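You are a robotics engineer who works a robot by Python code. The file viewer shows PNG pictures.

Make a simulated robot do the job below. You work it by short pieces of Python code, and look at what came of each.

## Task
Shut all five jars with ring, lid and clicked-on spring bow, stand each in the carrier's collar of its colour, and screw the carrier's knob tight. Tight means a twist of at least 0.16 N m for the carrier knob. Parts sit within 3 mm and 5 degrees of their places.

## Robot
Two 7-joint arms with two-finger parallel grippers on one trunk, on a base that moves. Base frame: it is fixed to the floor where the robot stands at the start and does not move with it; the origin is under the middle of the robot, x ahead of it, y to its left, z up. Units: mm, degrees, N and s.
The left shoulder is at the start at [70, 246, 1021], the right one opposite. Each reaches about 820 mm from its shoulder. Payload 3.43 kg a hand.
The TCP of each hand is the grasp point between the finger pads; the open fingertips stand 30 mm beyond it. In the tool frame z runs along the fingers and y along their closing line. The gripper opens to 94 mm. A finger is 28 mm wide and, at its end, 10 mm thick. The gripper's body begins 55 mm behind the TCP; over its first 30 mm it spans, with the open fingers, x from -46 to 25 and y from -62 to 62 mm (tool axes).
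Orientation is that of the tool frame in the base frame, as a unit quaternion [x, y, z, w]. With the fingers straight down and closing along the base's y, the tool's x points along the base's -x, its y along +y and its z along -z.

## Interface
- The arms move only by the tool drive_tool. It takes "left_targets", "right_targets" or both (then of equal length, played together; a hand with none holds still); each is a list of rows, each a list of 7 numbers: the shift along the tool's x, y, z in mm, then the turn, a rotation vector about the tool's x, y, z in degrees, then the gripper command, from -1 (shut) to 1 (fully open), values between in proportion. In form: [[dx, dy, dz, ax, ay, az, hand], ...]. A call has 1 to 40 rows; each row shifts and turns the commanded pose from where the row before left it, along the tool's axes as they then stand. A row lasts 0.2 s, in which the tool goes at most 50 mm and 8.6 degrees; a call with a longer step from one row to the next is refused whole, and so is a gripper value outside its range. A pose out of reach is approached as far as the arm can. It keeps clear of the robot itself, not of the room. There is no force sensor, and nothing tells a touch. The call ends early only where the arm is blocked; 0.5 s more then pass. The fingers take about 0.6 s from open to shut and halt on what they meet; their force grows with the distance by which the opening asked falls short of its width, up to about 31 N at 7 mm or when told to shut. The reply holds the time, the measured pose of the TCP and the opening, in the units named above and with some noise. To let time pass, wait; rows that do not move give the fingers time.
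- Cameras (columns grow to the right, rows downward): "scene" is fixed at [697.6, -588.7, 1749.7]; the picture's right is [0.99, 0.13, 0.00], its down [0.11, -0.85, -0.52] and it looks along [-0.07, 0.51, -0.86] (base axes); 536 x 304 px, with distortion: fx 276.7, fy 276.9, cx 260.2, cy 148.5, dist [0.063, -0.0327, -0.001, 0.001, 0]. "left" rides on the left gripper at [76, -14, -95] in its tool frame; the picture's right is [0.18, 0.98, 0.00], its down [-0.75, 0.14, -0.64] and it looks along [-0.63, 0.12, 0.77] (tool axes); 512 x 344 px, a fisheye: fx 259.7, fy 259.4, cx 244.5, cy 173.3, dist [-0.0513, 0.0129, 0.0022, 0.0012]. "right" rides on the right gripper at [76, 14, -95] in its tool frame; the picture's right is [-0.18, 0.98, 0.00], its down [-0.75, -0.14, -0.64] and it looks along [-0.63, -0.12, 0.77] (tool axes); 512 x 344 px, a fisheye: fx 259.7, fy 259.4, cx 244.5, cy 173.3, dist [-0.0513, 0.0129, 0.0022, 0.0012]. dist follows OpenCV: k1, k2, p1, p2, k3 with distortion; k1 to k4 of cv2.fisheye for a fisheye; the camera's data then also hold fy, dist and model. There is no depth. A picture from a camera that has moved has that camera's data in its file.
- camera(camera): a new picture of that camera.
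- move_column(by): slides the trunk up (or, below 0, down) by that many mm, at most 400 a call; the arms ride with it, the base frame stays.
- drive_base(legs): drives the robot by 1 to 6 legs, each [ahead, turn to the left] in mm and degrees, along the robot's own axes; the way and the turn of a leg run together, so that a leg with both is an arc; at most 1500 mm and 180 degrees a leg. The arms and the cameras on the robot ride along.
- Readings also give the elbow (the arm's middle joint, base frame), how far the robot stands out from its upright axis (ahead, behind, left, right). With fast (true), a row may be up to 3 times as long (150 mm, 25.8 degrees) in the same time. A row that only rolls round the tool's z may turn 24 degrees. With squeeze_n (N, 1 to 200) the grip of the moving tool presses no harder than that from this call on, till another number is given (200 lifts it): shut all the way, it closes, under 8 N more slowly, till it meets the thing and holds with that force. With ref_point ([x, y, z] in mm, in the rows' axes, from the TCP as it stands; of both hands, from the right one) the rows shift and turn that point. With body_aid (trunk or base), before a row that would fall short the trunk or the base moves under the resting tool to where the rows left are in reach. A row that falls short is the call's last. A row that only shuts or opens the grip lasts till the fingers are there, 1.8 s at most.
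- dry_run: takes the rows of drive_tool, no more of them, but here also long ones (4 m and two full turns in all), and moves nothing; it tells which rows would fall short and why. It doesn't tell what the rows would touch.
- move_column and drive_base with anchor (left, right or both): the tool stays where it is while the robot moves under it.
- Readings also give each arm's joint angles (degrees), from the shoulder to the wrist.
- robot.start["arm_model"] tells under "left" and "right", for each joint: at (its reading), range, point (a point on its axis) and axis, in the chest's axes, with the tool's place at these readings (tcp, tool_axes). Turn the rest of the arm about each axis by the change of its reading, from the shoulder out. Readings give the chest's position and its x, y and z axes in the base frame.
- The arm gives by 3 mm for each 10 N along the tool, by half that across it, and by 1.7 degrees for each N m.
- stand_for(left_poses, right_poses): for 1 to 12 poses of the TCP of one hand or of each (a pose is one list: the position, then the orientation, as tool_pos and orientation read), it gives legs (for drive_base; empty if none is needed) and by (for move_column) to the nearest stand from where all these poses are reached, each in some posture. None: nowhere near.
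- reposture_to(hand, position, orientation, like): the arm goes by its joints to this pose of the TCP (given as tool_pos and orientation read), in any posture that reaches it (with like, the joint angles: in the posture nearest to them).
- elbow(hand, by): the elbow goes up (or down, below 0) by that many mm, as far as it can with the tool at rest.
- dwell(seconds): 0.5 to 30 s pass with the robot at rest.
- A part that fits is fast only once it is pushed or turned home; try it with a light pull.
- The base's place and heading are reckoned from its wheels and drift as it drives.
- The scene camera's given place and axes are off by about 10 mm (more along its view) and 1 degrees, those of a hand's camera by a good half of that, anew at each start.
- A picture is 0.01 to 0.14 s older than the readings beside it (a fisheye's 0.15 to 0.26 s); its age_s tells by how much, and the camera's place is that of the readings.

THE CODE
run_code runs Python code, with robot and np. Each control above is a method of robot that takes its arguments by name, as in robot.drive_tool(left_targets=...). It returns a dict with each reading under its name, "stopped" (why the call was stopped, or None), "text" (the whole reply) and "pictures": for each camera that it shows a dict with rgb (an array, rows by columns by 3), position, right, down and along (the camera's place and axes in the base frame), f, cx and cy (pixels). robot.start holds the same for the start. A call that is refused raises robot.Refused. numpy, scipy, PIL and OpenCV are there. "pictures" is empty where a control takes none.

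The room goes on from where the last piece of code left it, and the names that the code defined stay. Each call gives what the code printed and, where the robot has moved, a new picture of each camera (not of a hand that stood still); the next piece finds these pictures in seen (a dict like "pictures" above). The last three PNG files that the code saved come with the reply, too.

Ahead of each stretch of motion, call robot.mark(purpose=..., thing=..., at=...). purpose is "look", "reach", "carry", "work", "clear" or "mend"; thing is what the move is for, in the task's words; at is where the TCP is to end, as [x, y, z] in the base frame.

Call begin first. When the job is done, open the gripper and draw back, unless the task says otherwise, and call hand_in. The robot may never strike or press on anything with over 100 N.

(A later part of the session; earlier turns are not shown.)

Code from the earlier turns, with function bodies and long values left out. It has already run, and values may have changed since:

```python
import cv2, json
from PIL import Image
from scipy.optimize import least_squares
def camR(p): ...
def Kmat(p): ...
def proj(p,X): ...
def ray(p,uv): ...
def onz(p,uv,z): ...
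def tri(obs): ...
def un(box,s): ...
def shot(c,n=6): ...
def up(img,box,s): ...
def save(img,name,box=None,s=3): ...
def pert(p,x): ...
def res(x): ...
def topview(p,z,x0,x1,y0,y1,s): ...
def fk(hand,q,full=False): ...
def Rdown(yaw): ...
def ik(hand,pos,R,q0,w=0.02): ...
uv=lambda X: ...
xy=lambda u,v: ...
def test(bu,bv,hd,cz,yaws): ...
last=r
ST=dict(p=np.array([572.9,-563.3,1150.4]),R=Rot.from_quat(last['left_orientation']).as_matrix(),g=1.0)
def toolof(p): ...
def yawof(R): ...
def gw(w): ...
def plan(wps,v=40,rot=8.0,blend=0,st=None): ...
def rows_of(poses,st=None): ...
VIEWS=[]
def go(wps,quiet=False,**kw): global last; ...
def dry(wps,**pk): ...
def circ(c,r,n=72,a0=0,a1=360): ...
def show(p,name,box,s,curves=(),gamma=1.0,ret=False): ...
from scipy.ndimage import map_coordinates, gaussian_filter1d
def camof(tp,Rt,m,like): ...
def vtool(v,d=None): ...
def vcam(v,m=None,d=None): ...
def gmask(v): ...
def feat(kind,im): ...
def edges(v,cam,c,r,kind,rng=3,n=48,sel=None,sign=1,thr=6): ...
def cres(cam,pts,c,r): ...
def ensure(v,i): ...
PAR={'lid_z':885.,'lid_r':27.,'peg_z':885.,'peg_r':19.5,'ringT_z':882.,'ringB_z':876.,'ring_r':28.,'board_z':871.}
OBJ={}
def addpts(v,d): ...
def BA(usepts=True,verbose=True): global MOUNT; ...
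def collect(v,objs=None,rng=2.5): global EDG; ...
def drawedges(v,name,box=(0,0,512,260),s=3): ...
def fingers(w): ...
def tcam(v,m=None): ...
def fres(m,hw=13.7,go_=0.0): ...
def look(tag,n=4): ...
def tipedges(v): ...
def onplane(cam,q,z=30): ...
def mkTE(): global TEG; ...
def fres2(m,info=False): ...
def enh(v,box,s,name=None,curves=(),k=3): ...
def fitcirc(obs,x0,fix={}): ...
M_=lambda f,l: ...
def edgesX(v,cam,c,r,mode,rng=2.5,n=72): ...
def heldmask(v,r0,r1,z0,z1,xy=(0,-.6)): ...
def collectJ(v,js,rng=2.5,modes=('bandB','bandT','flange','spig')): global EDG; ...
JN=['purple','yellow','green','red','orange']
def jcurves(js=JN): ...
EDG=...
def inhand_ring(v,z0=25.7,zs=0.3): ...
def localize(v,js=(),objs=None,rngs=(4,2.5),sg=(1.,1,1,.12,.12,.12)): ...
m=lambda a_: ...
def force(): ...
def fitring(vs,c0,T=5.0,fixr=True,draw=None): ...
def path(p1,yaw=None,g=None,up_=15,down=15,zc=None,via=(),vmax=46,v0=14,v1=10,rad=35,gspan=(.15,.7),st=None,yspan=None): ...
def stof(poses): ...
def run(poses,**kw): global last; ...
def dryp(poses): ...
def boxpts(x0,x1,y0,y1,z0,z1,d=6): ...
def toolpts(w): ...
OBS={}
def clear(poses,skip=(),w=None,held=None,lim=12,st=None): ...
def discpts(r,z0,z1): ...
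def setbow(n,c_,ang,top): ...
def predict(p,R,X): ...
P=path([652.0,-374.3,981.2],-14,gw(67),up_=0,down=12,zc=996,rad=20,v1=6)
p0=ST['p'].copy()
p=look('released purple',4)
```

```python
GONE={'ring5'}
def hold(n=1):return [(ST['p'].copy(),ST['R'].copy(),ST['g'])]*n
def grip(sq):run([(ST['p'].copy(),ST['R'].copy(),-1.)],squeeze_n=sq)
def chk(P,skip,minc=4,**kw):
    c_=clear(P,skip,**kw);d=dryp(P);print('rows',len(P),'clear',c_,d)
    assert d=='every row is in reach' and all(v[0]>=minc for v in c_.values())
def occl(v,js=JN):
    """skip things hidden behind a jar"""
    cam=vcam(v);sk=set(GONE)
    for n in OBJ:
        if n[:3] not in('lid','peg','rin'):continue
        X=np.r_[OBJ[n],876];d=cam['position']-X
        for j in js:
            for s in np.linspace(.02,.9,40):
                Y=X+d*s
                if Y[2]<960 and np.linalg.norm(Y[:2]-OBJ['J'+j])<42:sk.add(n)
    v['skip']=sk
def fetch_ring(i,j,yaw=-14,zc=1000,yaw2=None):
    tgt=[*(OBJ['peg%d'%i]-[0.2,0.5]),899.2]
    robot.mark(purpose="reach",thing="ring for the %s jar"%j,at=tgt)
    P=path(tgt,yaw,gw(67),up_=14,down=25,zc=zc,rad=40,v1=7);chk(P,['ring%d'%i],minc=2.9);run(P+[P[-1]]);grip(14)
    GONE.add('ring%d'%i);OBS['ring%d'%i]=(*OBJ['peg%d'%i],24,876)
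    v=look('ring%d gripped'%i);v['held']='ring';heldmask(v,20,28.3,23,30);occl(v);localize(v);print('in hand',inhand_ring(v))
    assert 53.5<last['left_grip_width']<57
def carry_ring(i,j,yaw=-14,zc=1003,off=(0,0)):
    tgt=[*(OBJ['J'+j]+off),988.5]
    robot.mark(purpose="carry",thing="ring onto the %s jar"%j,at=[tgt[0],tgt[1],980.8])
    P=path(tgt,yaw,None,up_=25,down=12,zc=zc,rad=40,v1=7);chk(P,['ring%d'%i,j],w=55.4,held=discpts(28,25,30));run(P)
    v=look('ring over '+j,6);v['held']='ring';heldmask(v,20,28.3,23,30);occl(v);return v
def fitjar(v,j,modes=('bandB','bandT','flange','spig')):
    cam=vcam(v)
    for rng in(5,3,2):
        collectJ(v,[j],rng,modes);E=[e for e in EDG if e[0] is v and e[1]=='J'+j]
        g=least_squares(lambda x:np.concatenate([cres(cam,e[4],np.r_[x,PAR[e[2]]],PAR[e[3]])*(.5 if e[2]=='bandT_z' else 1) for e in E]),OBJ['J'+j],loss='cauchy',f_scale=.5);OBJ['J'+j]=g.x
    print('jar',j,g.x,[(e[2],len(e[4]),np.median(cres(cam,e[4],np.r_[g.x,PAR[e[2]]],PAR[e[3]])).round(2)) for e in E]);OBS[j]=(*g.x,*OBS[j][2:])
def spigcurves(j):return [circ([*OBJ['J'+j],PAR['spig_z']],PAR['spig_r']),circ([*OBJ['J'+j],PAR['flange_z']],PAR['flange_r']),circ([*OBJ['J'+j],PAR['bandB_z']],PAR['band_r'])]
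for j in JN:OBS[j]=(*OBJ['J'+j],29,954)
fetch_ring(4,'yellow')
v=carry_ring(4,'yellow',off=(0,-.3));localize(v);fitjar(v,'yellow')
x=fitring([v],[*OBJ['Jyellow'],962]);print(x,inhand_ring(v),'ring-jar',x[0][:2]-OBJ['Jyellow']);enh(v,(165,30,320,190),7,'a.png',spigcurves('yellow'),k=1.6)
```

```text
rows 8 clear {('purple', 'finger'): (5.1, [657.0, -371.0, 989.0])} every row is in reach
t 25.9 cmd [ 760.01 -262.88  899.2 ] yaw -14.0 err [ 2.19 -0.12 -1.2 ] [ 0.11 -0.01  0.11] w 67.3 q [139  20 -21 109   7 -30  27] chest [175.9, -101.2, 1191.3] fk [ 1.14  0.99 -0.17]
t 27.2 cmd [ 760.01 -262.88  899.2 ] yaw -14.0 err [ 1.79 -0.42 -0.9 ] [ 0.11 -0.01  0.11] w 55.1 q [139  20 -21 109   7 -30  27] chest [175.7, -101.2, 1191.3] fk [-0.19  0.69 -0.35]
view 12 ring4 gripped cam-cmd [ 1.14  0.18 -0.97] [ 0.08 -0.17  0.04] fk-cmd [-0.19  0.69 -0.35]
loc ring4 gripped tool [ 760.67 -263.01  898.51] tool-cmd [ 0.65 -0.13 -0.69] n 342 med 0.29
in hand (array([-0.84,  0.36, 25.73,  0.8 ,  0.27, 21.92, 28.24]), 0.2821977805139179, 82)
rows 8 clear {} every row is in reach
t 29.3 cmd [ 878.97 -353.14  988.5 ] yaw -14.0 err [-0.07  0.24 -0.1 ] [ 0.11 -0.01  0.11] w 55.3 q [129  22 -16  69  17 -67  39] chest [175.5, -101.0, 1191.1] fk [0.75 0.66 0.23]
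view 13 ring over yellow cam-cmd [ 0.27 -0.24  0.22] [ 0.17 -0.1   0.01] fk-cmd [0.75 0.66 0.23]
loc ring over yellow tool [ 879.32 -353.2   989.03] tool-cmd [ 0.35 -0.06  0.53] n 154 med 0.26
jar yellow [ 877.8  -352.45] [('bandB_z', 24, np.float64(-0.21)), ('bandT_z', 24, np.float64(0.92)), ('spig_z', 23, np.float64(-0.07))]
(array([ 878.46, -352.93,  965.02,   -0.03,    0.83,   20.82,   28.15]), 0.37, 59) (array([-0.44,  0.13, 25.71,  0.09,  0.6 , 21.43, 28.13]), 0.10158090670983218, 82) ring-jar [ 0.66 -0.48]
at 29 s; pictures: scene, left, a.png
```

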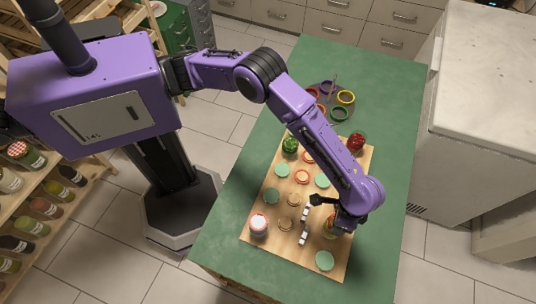

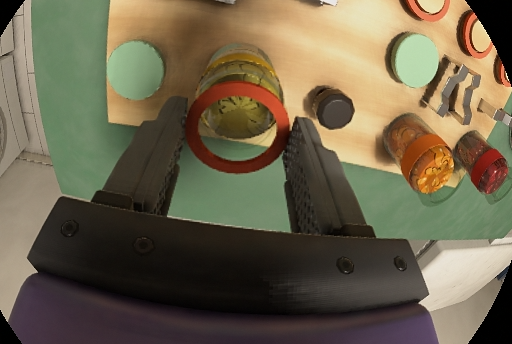

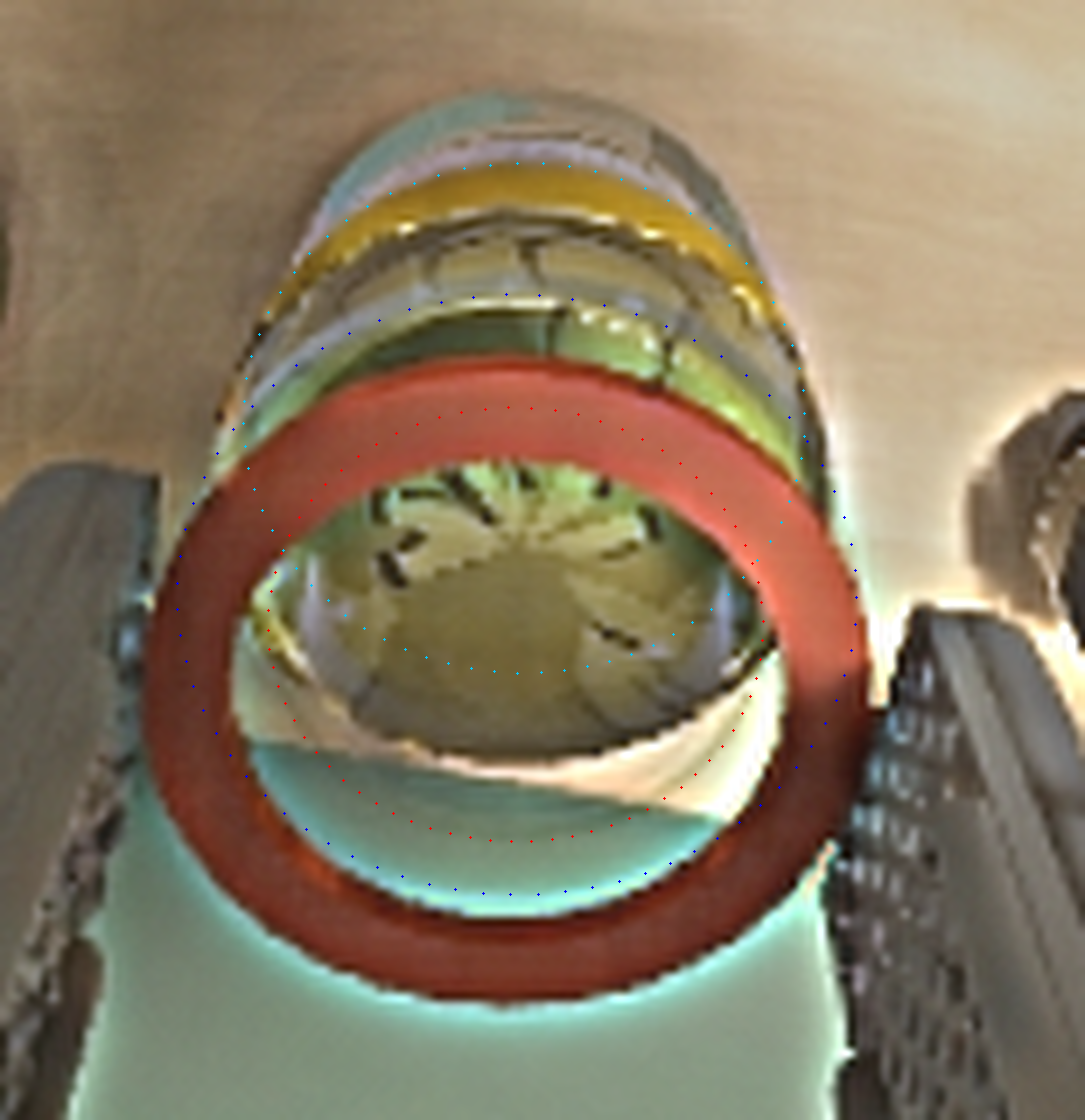

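```python
JM=('bandB','flange','spig')
fitjar(v,'yellow',JM)
def ringoff(v,j,z0=25.7):
    x=inhand_ring(v,z0)[0];tp,Rt=vtool(v);cw=tp+Rt@(x[:3]+[0,0,4]);d=OBJ['J'+j]+[.2,-.2]-cw[:2];print('ring bottom',cw,'tilt',x[3:5],'correction',d);return d
d=ringoff(v,'yellow')
# flange's near top edge as an independent check
def nearflange(v,j):
    cam=vcam(v);d=cam['position'][:2]-OBJ['J'+j];a0=np.degrees(np.arctan2(d[1],d[0]));G=v['rgb'].astype(float).mean(2)
    rs=np.arange(24,33,.1);pr=np.mean([[map_coordinates(G,proj(cam,circ([*OBJ['J'+j],PAR['flange_z']],r,25,a0-40,a0+40))[:,::-1].T,order=1).mean() for r in rs]],0)
    g=gaussian_filter1d(pr,3,order=1);return rs[np.argmax(np.abs(g)*(np.abs(rs-27.7)<1.6))].round(2)
print(nearflange(VIEWS[5],'purple'),nearflange(v,'yellow'))
```

```text
jar yellow [ 877.72 -352.44] [('bandB_z', 24, np.float64(-0.11)), ('spig_z', 24, np.float64(-0.18))]
ring bottom [ 879.79 -353.06  959.32] tilt [0.09 0.6 ] correction [-1.87  0.43]
27.6 26.7
at 29 s; pictures: none, as the robot has not moved
```

```python
def ringview(tag,j,held=True):
    v=look(tag,4);v['held']='ring' if held else None;heldmask(v,20,28.3,23,30);occl(v);localize(v);return v
def set_ring(j,d,zrel=980.7):
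    p0=ST['p'].copy()
    if np.linalg.norm(d)>.7:
        q=np.r_[p0[:2]+d,985.3];go([(q+[0,0,1.5],None,None),(q,None,None)])
        v=ringview('ring near '+j,j);old=OBJ['J'+j].copy();fitjar(v,j,JM);d=ringoff(v,j);p0=ST['p'].copy()
        if np.linalg.norm(d)>1.3:print('too far, look again');return False
    q=np.r_[p0[:2]+d*.8,zrel]
    go([(np.r_[q[:2],984.6],None,None),(q,None,None,2.5),(q,None,None)]);print('force',force())
    v=ringview('ring on '+j,j);d=ringoff(v,j)
    if np.linalg.norm(d)>.85 or force()[1][2]>1.6:print('not released');return False
    robot.mark(purpose="clear",thing="ring on the %s jar"%j,at=q.tolist())
    go([(q,None,gw(67)),(q,None,None),(q,None,None)])
    v=ringview('ringed '+j,j,False);x=fitring([v],[*OBJ['J'+j],953.3]);print('seat',x,'ring-jar',x[0][:2]-OBJ['J'+j]);save(v['rgb'],'a.png',(165,50,320,190),6);return True
set_ring('yellow',d)
```

```text
t 30.2 cmd [ 877.1  -352.72  985.3 ] err [0.5  0.72 0.9 ] rot [ 0.11 -0.01  0.11] w 55.4 q [129  22 -16  70  17 -66  39] cz 1191.1
view 14 ring near yellow cam-cmd [ 0.24 -0.9  -1.5 ] [ 0.26 -0.16  0.02] fk-cmd [ 0.26  0.34 -0.35]
loc ring near yellow tool [ 877.14 -352.98  985.21] tool-cmd [ 0.04 -0.27 -0.09] n 152 med 0.26
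jar yellow [ 877.54 -352.31] [('bandB_z', 24, np.float64(-0.02))]
ring bottom [ 877.58 -352.83  955.5 ] tilt [-0.    0.72] correction [0.16 0.32]
t 31.3 cmd [ 877.23 -352.46  980.7 ] err [-0.03  0.56  1.5 ] rot [-0.01 -0.11  0.11] w 55.4 q [129  22 -16  69  16 -66  39] cz 1191.1
force (array([ 175.3, -101. , 1191.1]), array([ 0.27, -0.16,  1.41]))
view 15 ring on yellow cam-cmd [0.44 0.82 1.8 ] [ 0.16 -0.23  0.13] fk-cmd [ 0.27 -0.16  1.41]
loc ring on yellow tool [ 877.11 -353.12  981.96] tool-cmd [-0.11 -0.66  1.26] n 140 med 0.31
ring bottom [ 877.67 -352.99  952.25] tilt [0.24 0.73] correction [0.07 0.49]
t 32.2 cmd [ 877.23 -352.46  980.7 ] err [-0.03 -0.54 -0.2 ] rot [ 0.1  -0.13  0.11] w 67.0 q [129  22 -16  70  16 -65  39] cz 1191.1
view 16 ringed yellow cam-cmd [ 1.06 -0.29  0.04] [ 0.1  -0.18  0.12] fk-cmd [ 0.24 -0.11 -0.22]
loc ringed yellow tool [ 877.34 -353.21  980.33] tool-cmd [ 0.11 -0.74 -0.37] n 135 med 0.24
seat (array([ 877.71, -352.94,  954.19,    0.69,   -3.56,   21.3 ,   28.15]), 0.12, 75) ring-jar [ 0.17 -0.64]
at 32 s; pictures: scene, left, a.png
```

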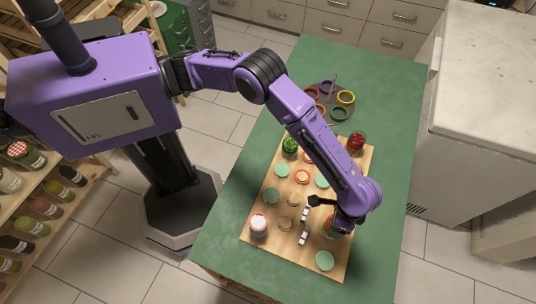

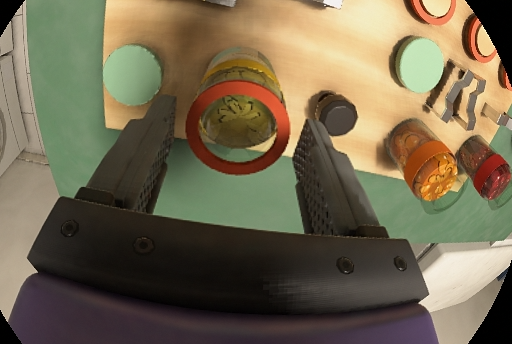

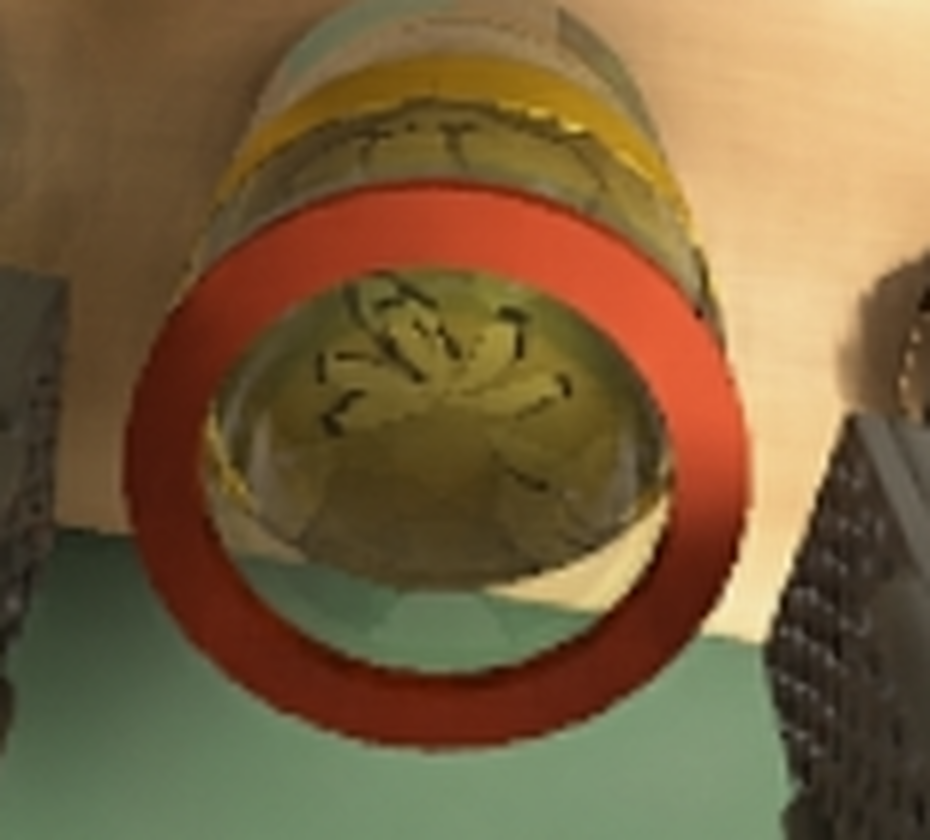

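```python
def polar(v,c,z,r0=14,r1=34,a0=-180,a1=180):
    cam=vcam(v);d=cam['position'][:2]-c;an=np.arctan2(d[1],d[0])+np.radians(np.arange(a0,a1,.25));rs=np.arange(r0,r1,.1);A,R_=np.meshgrid(an,rs)
    q=proj(cam,np.c_[c[0]+(R_*np.cos(A)).ravel(),c[1]+(R_*np.sin(A)).ravel(),np.full(A.size,z)]).astype(np.float32)
    im=cv2.remap(v['rgb'],q[:,0].reshape(A.shape),q[:,1].reshape(A.shape),cv2.INTER_CUBIC).astype(np.float32)
    lg=np.log(im+8);lo=cv2.GaussianBlur(lg,(0,0),25);im=np.clip(np.exp(lo*.6+np.log(150)*.4+np.clip((lg-lo)*2.5,-1,1)),0,255).astype(np.uint8)
    for r,col in((19.85,(255,0,0)),(27.9,(0,0,255))):im[int((r-r0)*10+.5),::8]=col
    return im
ims=[polar(VIEWS[5],OBJ['Jpurple'],950.0,a0=-90,a1=270),polar(VIEWS[13],OBJ['Jyellow'],950.0,a0=-90,a1=270),polar(VIEWS[5],OBJ['Jpurple'],953.4,a0=-90,a1=270),polar(VIEWS[13],OBJ['Jyellow'],953.4,a0=-90,a1=270),polar(VIEWS[14],OBJ['Jyellow'],953.4,a0=-90,a1=270),polar(VIEWS[15],OBJ['Jyellow'],953.4,a0=-90,a1=270)]
Image.fromarray(np.vstack(ims)).save('a.png')
for i in(12,13,14,15,16):collectJ(VIEWS[i],['yellow'],2.5,JM)
EDG=[e for e in EDG if not(e[2]=='bandT_z' and e[1]!='Jpurple')]
for i in(13,14,15,16):collectJ(VIEWS[i],['orange','red'],4,('bandB',))
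BA(False,verbose=2)
for i in(15,16):print(fitring([VIEWS[i]],[*OBJ['Jyellow'],955]))
```

```text
cost 1377.5 n 8227 mount [-7.47  5.78  2.01  0.1   0.47 -0.13] sd [0.52 0.82 0.71 0.03 0.05 0.07]
{'lid_z': (876.5, 0.77), 'lid_r': (27.69, 0.04), 'peg_z': (875.16, 0.78), 'peg_r': (18.75, 0.03), 'ringT_z': (873.4, 0.78), 'ringB_z': (869.4, 0.78), 'ring_r': (27.86, 0.06), 'board_z': (858.79, 1.29), 'bandB_z': (907.49, 0.78), 'bandT_z': (924.91, 0.8), 'band_r': (29.23, 0.09), 'flange_z': (949.77, 0.77), 'flange_r': (27.83, 0.14), 'spig_z': (953.18, 0.77), 'spig_r': (19.77, 0.16)}
  start [ 6.03 -5.86 -0.13  0.07  0.02 -0.99]
  scene [ -4.27 -17.86   0.82  -0.26   0.17  -0.39]
  stand [ 0.06 -0.29  0.09 -0.03 -0.03 -0.03]
  in1 [ 0.17 -0.78  0.37  0.   -0.06 -0.33]
  in2 [-0.47 -1.32 -0.15  0.    0.13  0.15]
  ring5 low [-0.16  0.1  -0.4  -0.04  0.01 -0.05]
  ring5 gripped [ 0.02 -0.43 -0.14 -0.   -0.03  0.04]
  ring over purple [ 0.58  0.91  0.2   0.08 -0.06 -0.03]
  ring on purple [0.81 0.52 0.51 0.05 0.06 0.07]
  purple ringed [ 0.12  0.39 -0.47 -0.09  0.01 -0.  ]
  to ring4 [-0.53  0.22 -0.93 -0.12  0.05  0.06]
  regrip purple [ 0.66  0.49  0.01 -0.03 -0.    0.06]
  reseat purple [-0.41  0.53  0.72  0.07 -0.07 -0.01]
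  released purple [-0.12  0.28  0.46  0.04 -0.03  0.02]
  ring4 gripped [-0.71  0.09  0.04  0.03 -0.01  0.01]
  ring over yellow [ 0.44  0.28  0.32  0.05 -0.    0.01]
  ring near yellow [-0.03  0.07  0.11 -0.02  0.01  0.07]
  ring on yellow [-0.01 -0.89 -0.35 -0.01  0.03 -0.01]
  ringed yellow [-0.2  -0.02 -0.29  0.05 -0.01 -0.01]
{'lidA': [683.5, -261.3], 'lidB': [711.5, -160.9], 'lidC': [748.5, 11.3], 'lidE': [859.8, -442.6], 'lidD': [853.6, -184.3], 'peg1': [829.4, -7.8], 'ring1': [829.6, -7.5], 'peg2': [806.4, -92.6], 'ring2': [806.7, -92.2], 'peg3': [783.5, -177.2], 'ring3': [783.6, -177.2], 'peg4': [760.5, -261.9], 'ring4': [760.6, -262.1], 'peg5': [737.6, -346.8], 'ring5': [737.7, -346.9], 'cNW': [727.0, 72.3], 'cSW': [597.6, -409.2], 'cSE': [913.8, -495.3], 'cNE': [1044.4, -13.8], 'Jpurple': [654.1, -373.2], 'Jyellow': [878.2, -351.8], 'Jgreen': [730.9, -84.8], 'Jred': [961.2, -39.2], 'Jorange': [944.4, -170.1]}
(array([ 877.79, -352.04,  956.56,   -1.08,    0.35,   21.11,   28.15]), 0.2, 63)
(array([ 878.05, -352.3 ,  954.16,    0.7 ,   -3.63,   21.3 ,   28.15]), 0.12, 75)
at 32 s; pictures: a.png
```

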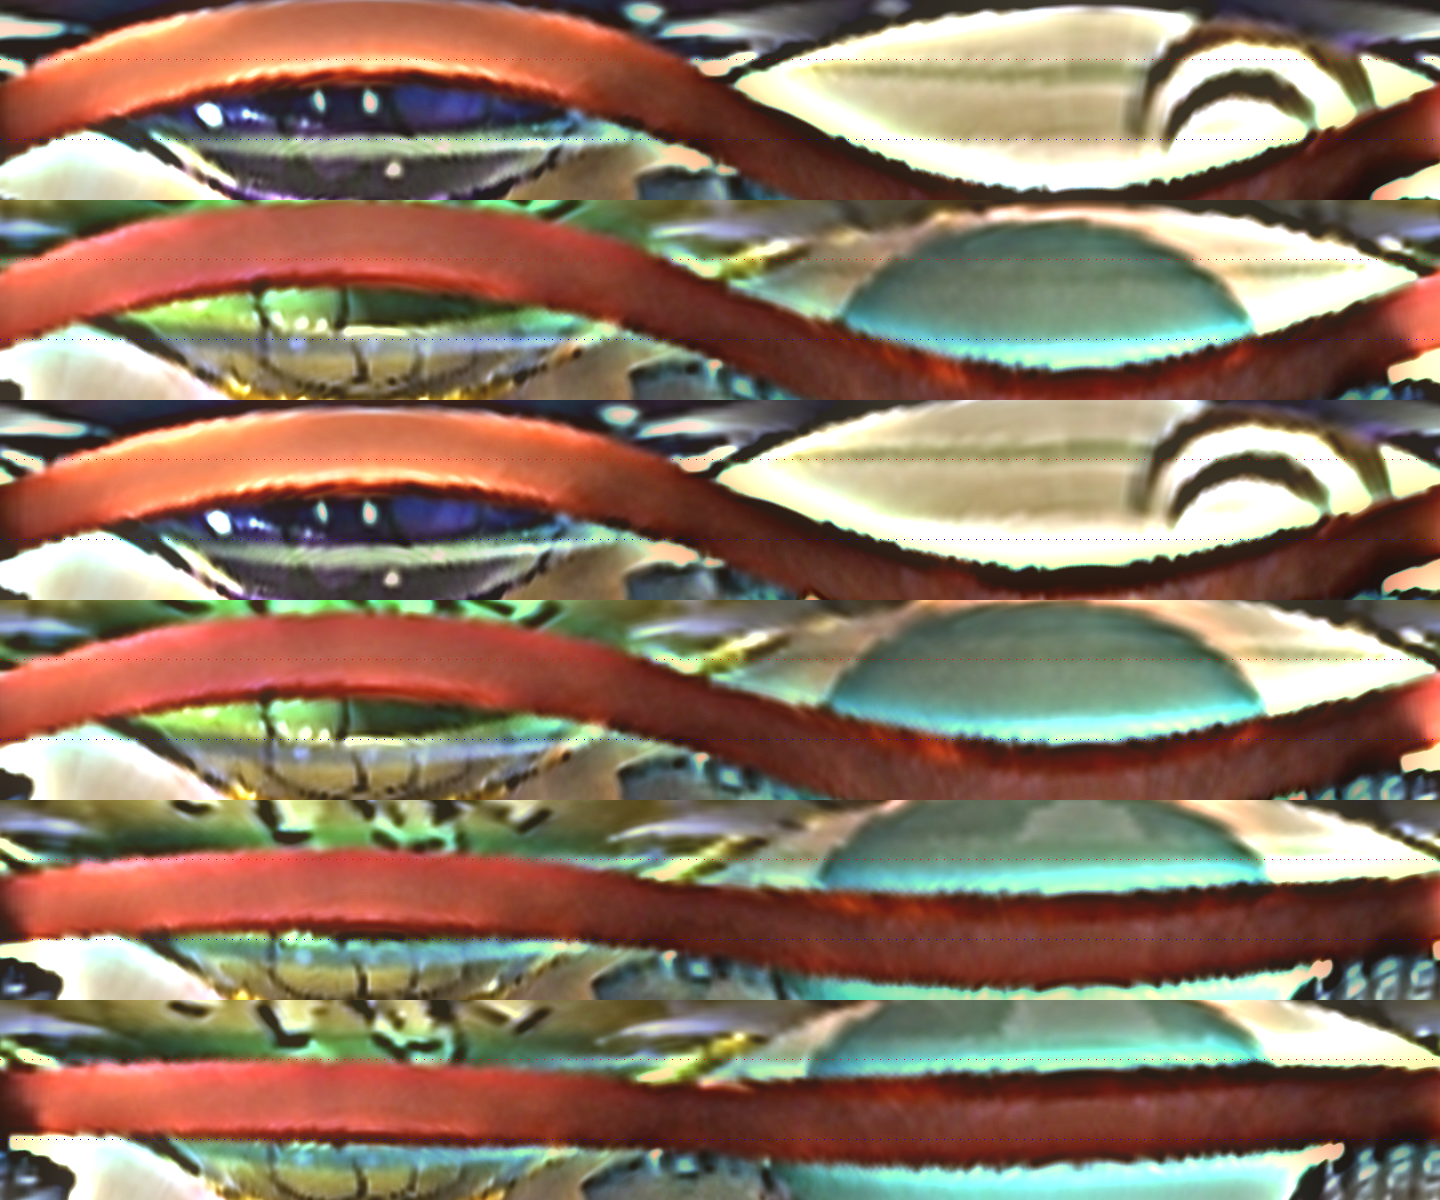

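```python
robot.mark(purpose="mend",thing="ring on the yellow jar",at=(ST['p']+[1.6,0,0]).tolist())
j='yellow';jo=OBJ['Jyellow'].copy();grip(14);q=ST['p']+[1.6,0.1,0.2];go([(q,None,None),(q,None,None)])
v=ringview('nudged '+j,j);fitjar(v,j,JM);print('jar moved',OBJ['Jyellow']-jo);ringoff(v,j);print(fitring([v],[*OBJ['J'+j],954]));i1=up(v['rgb'],(175,55,305,185),6)
go([(q,None,gw(67)),(q,None,None),(q,None,None)])
v=ringview('ringed '+j,j,False);fitjar(v,j,JM);x=fitring([v],[*OBJ['J'+j],953.3]);print('seat',x,'ring-jar',x[0][:2]-OBJ['J'+j]);Image.fromarray(np.hstack([i1,up(v['rgb'],(175,55,305,185),6)])).save('a.png')
```

```text
t 33.5 cmd [ 877.23 -352.46  980.7 ] yaw -14.0 err [ 0.27 -0.24 -0.1 ] [ 0.1  -0.13  0.11] w 55.3 q [129  22 -16  70  16 -65  39] chest [175.7, -101.2, 1191.1] fk [ 0.07  0.12 -0.33]
t 34.0 cmd [ 878.83 -352.36  980.9 ] err [ 0.87 -0.24 -0.2 ] rot [ 0.1  -0.13  0.11] w 55.3 q [128  22 -16  69  16 -66  39] cz 1191.1
view 17 nudged yellow cam-cmd [ 0.17 -0.62 -0.16] [ 0.13 -0.26 -0.  ] fk-cmd [-0.29  0.29 -0.01]
loc nudged yellow tool [ 877.73 -352.65  980.65] tool-cmd [-1.1  -0.29 -0.25] n 139 med 0.3
jar yellow [ 878.13 -351.55] [('bandB_z', 23, np.float64(0.0))]
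jar moved [-0.09  0.28]
ring bottom [ 878.07 -352.03  950.95] tilt [-2.14 -2.46] correction [0.26 0.28]
(array([ 878.16, -351.92,  954.42,    1.36,   -3.85,   21.23,   28.15]), 0.18, 62)
t 34.9 cmd [ 878.83 -352.36  980.9 ] err [ 1.07 -0.34 -0.5 ] rot [ 0.1  -0.13  0.11] w 67.0 q [128  22 -16  69  16 -66  39] cz 1191.1
view 18 ringed yellow cam-cmd [ 0.46 -0.71 -0.37] [ 0.13 -0.25 -0.  ] fk-cmd [-0.21  0.07 -0.61]
loc ringed yellow tool [ 879.1  -352.87  980.33] tool-cmd [ 0.27 -0.5  -0.57] n 133 med 0.24
jar yellow [ 878.14 -351.62] [('bandB_z', 22, np.float64(0.1))]
seat (array([ 879.56, -351.75,  951.8 ,   -1.03,   -0.15,   21.18,   28.15]), 0.16, 76) ring-jar [ 1.42 -0.12]
at 35 s; pictures: scene, a.png
```

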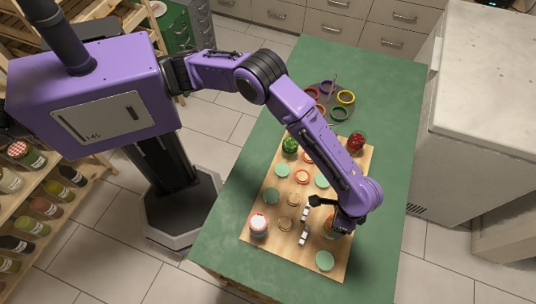

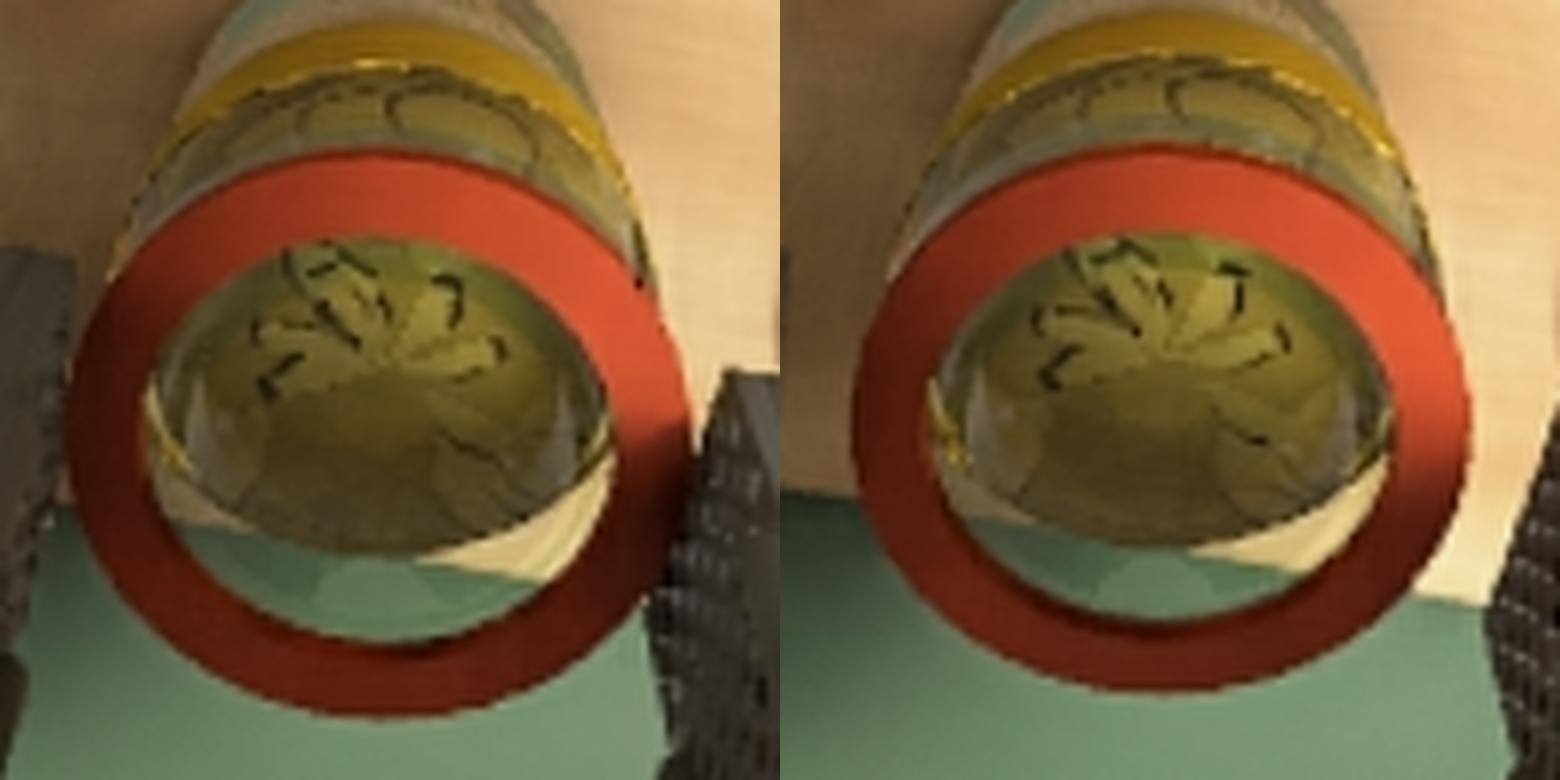

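```python
def ringoff(v,j,z0=24.7):
    x=inhand_ring(v,z0)[0];tp,Rt=vtool(v);cw=tp+Rt@(x[:3]+[0,0,4]);ex=-ST['R'][:2,0]
    d=OBJ['J'+j]+.45*ex-cw[:2];print('ring bottom',cw,'tilt',x[3:5],'r',x[5:],'correction',d);return d
def carry_ring(i,j,yaw=-14,zc=1003,off=(0,0)):
    tgt=[*(OBJ['J'+j]+off),987.5]
    robot.mark(purpose="carry",thing="ring onto the %s jar"%j,at=[tgt[0],tgt[1],980.5])
    P=path(tgt,yaw,None,up_=25,down=12,zc=zc,rad=40,v1=7);chk(P,['ring%d'%i,j],w=55.4,held=discpts(28,25,30));run(P+[P[-1]])
    v=look('ring over '+j,6);v['held']='ring';heldmask(v,20,28.3,23,30);occl(v);localize(v);fitjar(v,j,JM);enh(v,(165,30,320,190),6,'b.png',spigcurves(j),k=1.6);return ringoff(v,j)
def set_ring(j,d,zrel=980.4):
    q=np.r_[ST['p'][:2]+d,zrel];q1=np.r_[q[:2],985.5]
    go([(q1,None,None),(q1-[0,0,.7],None,None),(q,None,None,2.5),(q,None,None),(q,None,None)]);print('force',force())
    v=ringview('ring on '+j,j);d=ringoff(v,j)
    if np.linalg.norm(d)>1.0 or force()[1][2]>1.0:print('not released');save(v['rgb'],'a.png',(165,50,320,190),6);return False
    return release_ring(j)
def release_ring(j):
    q=ST['p'].copy();robot.mark(purpose="clear",thing="ring on the %s jar"%j,at=q.tolist())
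    go([(q,None,gw(67)),(q,None,None),(q,None,None)])
    v=ringview('ringed '+j,j,False);x=fitring([v],[*OBJ['J'+j],953.3]);print('seat',x,'ring-jar',x[0][:2]-OBJ['J'+j]);save(v['rgb'],'a.png',(165,50,320,190),6);return True
for j in JN:OBS[j]=(*OBJ['J'+j],29,954)
fetch_ring(3,'orange')
d=carry_ring(3,'orange')
```

```text
rows 9 clear {('yellow', 'finger'): (5.3, [877.0, -349.0, 989.0])} every row is in reach
t 37.3 cmd [ 783.34 -177.7   899.2 ] yaw -14.0 err [ 1.86 -0.1   0.7 ] [ 0.11 -0.01  0.11] w 67.0 q [146  28 -32 113   1 -28  19] chest [175.9, -101.1, 1191.1] fk [1.38 1.05 0.57]
t 38.4 cmd [ 783.34 -177.7   899.2 ] yaw -14.0 err [1.36 0.1  0.5 ] [ 0.1  -0.13  0.11] w 55.2 q [146  28 -32 113   1 -28  19] chest [175.7, -101.1, 1191.1] fk [0.53 1.41 0.1 ]
view 19 ring3 gripped cam-cmd [0.98 0.39 0.8 ] [ 0.19 -0.08  0.11] fk-cmd [0.53 1.41 0.1 ]
loc ring3 gripped tool [ 784.9  -177.69  899.15] tool-cmd [ 1.56  0.01 -0.05] n 200 med 0.37
in hand (array([ 1.15,  0.69, 25.74,  0.34,  0.64, 21.74, 27.84]), 0.37717554452161256, 82)
rows 8 clear {} every row is in reach
t 40.7 cmd [ 944.37 -170.14  987.5 ] yaw -14.0 err [-0.27  0.14  2.3 ] [ 0.1  -0.13  0.11] w 55.2 q [143  39 -31  74   9 -64  22] chest [175.4, -101.1, 1191.4] fk [-0.88  0.53  1.01]
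view 20 ring over orange cam-cmd [-0.24 -0.66 -0.03] [ 0.12 -0.28  0.05] fk-cmd [-0.88  0.53  1.01]
loc ring over orange tool [ 944.12 -170.4   988.63] tool-cmd [-0.26 -0.26  1.13] n 6 med 0.0
jar orange [ 943.16 -168.98] [('bandB_z', 23, np.float64(-0.06)), ('spig_z', 10, np.float64(0.75))]
ring bottom [ 942.2  -169.43  959.91] tilt [ 0.35 -0.24] r [21.13 27.7 ] correction [1.4  0.34]
at 41 s; pictures: scene, left, b.png
```

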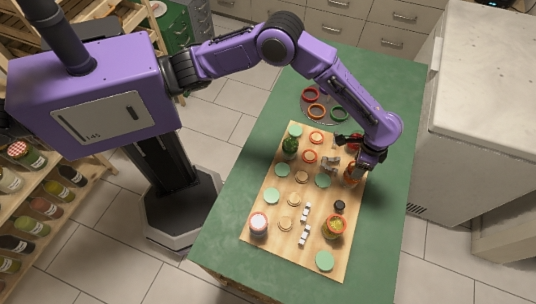

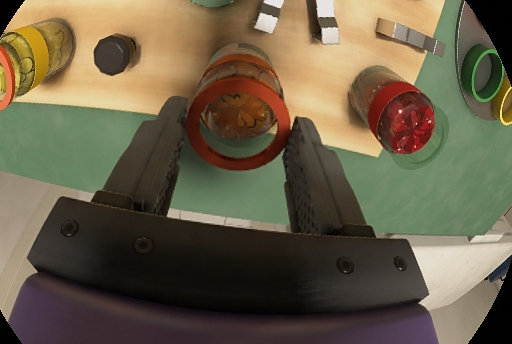

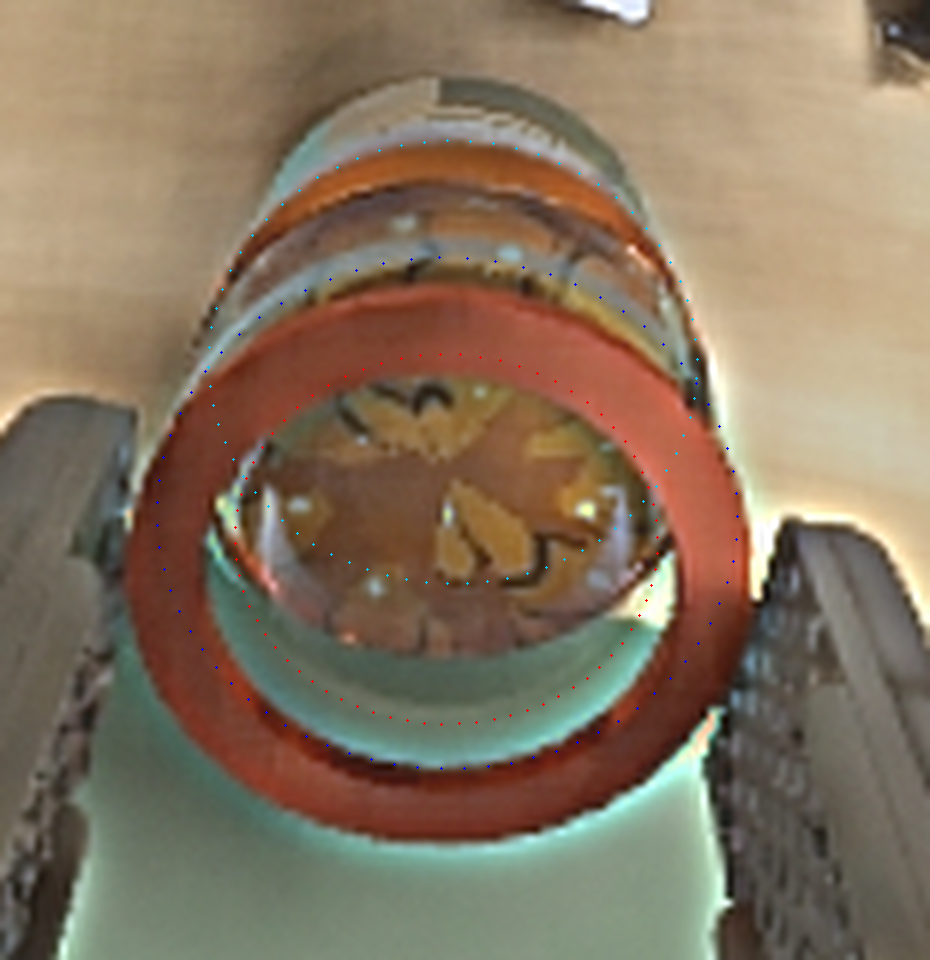

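```python
DONE_J=['purple','yellow']
def ringview(tag,j,held=True):
    v=look(tag,4);v['held']='ring' if held else None;heldmask(v,20,28.3,23,30);occl(v);localize(v,JN,rngs=(3,2));return v
_cJ=collectJ
def collectJ(v,js,rng=2.5,modes=None):
    for j in js:_cJ(v,[j],rng,modes or ('bandB',))
fitjar(VIEWS[20],'red',JM)
set_ring('orange',np.array([1.35,.3]))
```

```text
jar red [959.77 -38.49] [('bandB_z', 31, np.float64(0.35)), ('flange_z', 38, np.float64(0.15)), ('spig_z', 33, np.float64(0.07))]
t 41.9 cmd [ 945.72 -169.84  980.4 ] err [ 0.78 -0.16  0.2 ] rot [ 0.11 -0.01  0.11] w 55.2 q [142  40 -31  74   9 -63  21] cz 1191.4
force (array([ 175.8, -101.1, 1191.4]), array([-0.49,  0.21,  0.45]))
view 21 ring on orange cam-cmd [-0.29  0.14  0.19] [ 0.11 -0.22  0.  ] fk-cmd [-0.49  0.21  0.45]
loc ring on orange tool [ 945.3  -170.02  980.66] tool-cmd [-0.42 -0.17  0.26] n 91 med 0.29
ring bottom [ 943.32 -169.02  951.94] tilt [ 0.33 -0.14] r [21.12 27.76] correction [ 0.28 -0.07]
t 42.9 cmd [ 945.72 -169.84  980.4 ] err [ 0.78 -0.06 -0.1 ] rot [ 0.11 -0.01  0.11] w 66.8 q [142  40 -31  74   9 -63  21] cz 1191.3
view 22 ringed orange cam-cmd [-0.21  0.26 -0.13] [ 0.11 -0.21  0.01] fk-cmd [0.16 0.12 0.85]
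loc ringed orange tool [ 945.34 -169.96  979.65] tool-cmd [-0.38 -0.12 -0.75] n 94 med 0.28
seat (array([ 944.4 , -169.03,  951.55,   -0.42,    0.39,   21.43,   28.15]), 0.11, 71) ring-jar [ 1.24 -0.04]
at 43 s; pictures: scene, left, a.png
```

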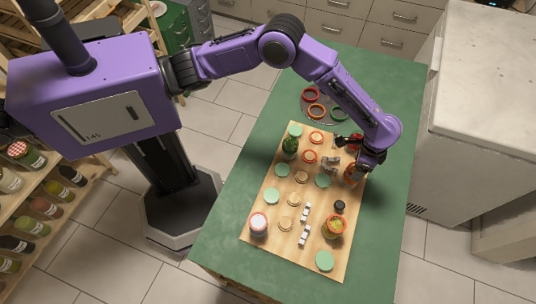

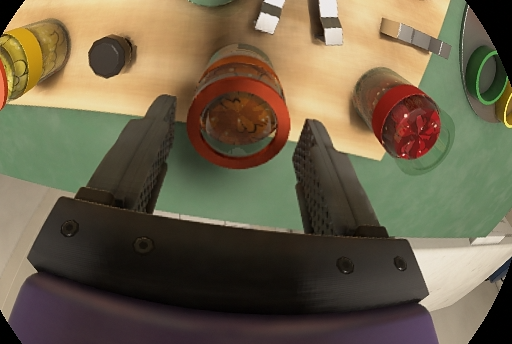

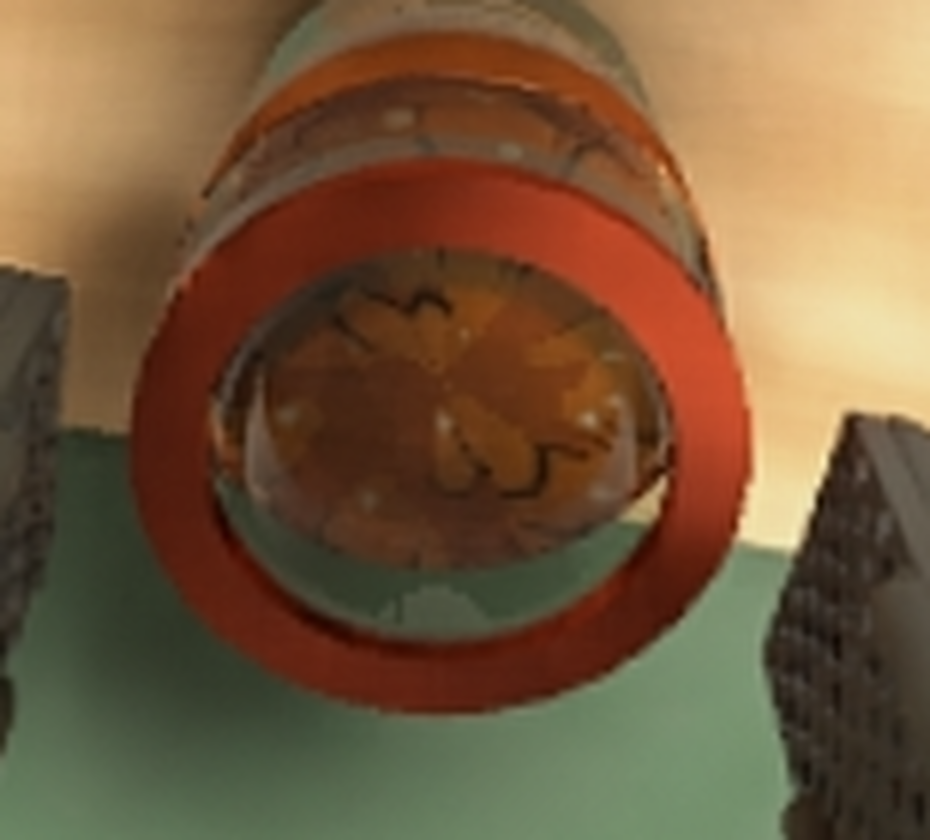

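```python
OBS['rod']=(871,177,7,1016)
fetch_ring(1,'red')
d=carry_ring(1,'red',off=(1.0,0))
```

```text
rows 9 clear {('orange', 'finger'): (5.0, [943.0, -167.0, 988.0])} every row is in reach
t 45.4 cmd [829.2   -8.26 899.2 ] yaw -14.0 err [1.   0.06 1.6 ] [ 0.11 -0.01  0.11] w 66.8 q [153  38 -58 108  20 -32 -20] chest [175.6, -101.1, 1191.0] fk [0.18 1.05 1.4 ]
t 46.7 cmd [829.2   -8.26 899.2 ] yaw -14.0 err [1.3  0.06 1.6 ] [ 0.11 -0.01  0.11] w 55.4 q [153  38 -58 108  20 -32 -20] chest [175.7, -101.1, 1191.0] fk [-0.03  0.99  1.34]
view 23 ring1 gripped cam-cmd [0.65 0.11 2.2 ] [ 0.18 -0.23  0.01] fk-cmd [-0.03  0.99  1.34]
loc ring1 gripped tool [831.07  -9.08 899.5 ] tool-cmd [ 1.87 -0.81  0.3 ] n 126 med 0.35
in hand (array([ 1.2 ,  0.35, 25.73,  0.66, -0.2 , 21.65, 27.87]), 0.24468499056423765, 78)
rows 8 clear {} every row is in reach
t 48.9 cmd [960.77 -38.49 987.5 ] yaw -14.0 err [0.73 1.89 0.9 ] [ 0.11 -0.01  0.11] w 55.4 q [142  40 -53  74  30 -65  -4] chest [175.5, -101.1, 1191.8] fk [0.46 1.35 1.47]
view 24 ring over red cam-cmd [-0.47  1.04  1.85] [ 0.19 -0.2   0.09] fk-cmd [0.46 1.35 1.47]
loc ring over red tool [962.64 -38.02 989.02] tool-cmd [1.87 0.47 1.52] n 27 med 0.28
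jar red [961.69 -37.8 ] [('bandB_z', 25, np.float64(0.01)), ('spig_z', 8, np.float64(-0.09))]
ring bottom [960.7  -37.12 960.31] tilt [0.11 0.96] r [21.   27.56] correction [ 1.44 -0.78]
at 49 s; pictures: scene, left, b.png
```

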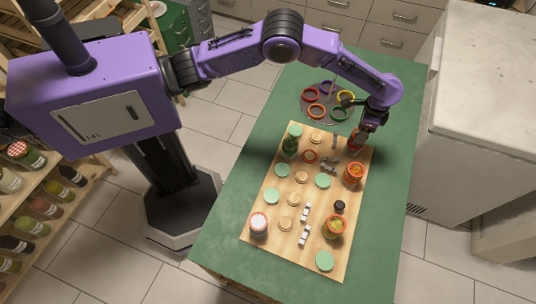

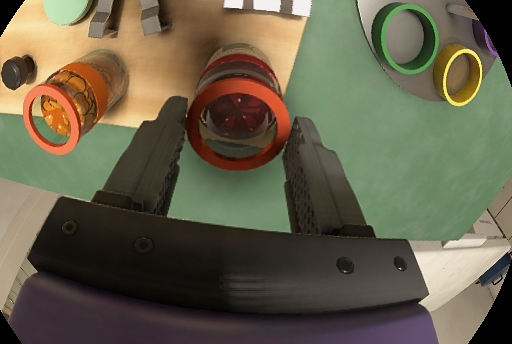

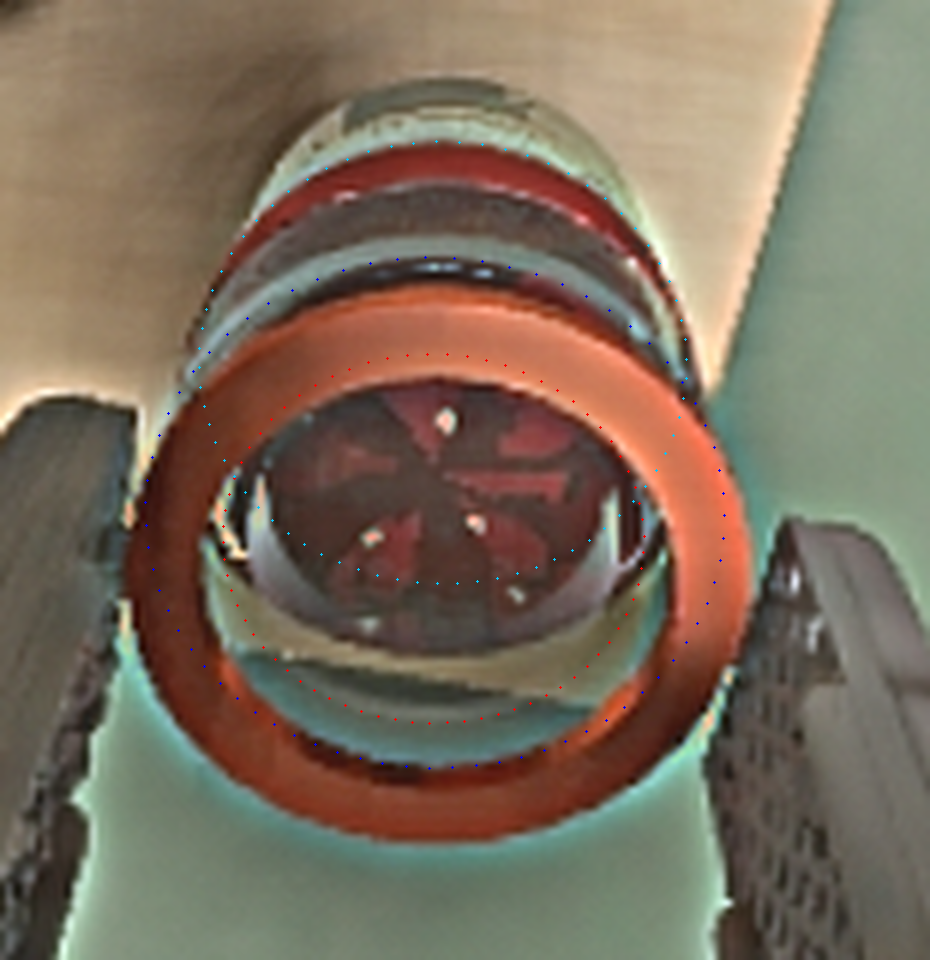

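```python
ok=set_ring('red',np.array([1.25,-.78]),979.4)
```

```text
t 50.4 cmd [962.02 -39.27 979.4 ] err [1.38 1.67 2.4 ] rot [ 0.11 -0.01  0.11] w 55.4 q [141  40 -52  73  30 -64  -4] cz 1191.8
force (array([ 175.8, -101.1, 1191.8]), array([0.46, 0.81, 1.01]))
view 25 ring on red cam-cmd [0.8  0.22 2.27] [ 0.14 -0.21  0.01] fk-cmd [0.46 0.81 1.01]
loc ring on red tool [963.59 -39.66 979.47] tool-cmd [ 1.57 -0.39  0.07] n 78 med 0.58
ring bottom [961.69 -38.78 950.74] tilt [0.17 0.8 ] r [20.97 27.65] correction [0.44 0.87]
not released
at 50 s; pictures: scene, left, a.png
```

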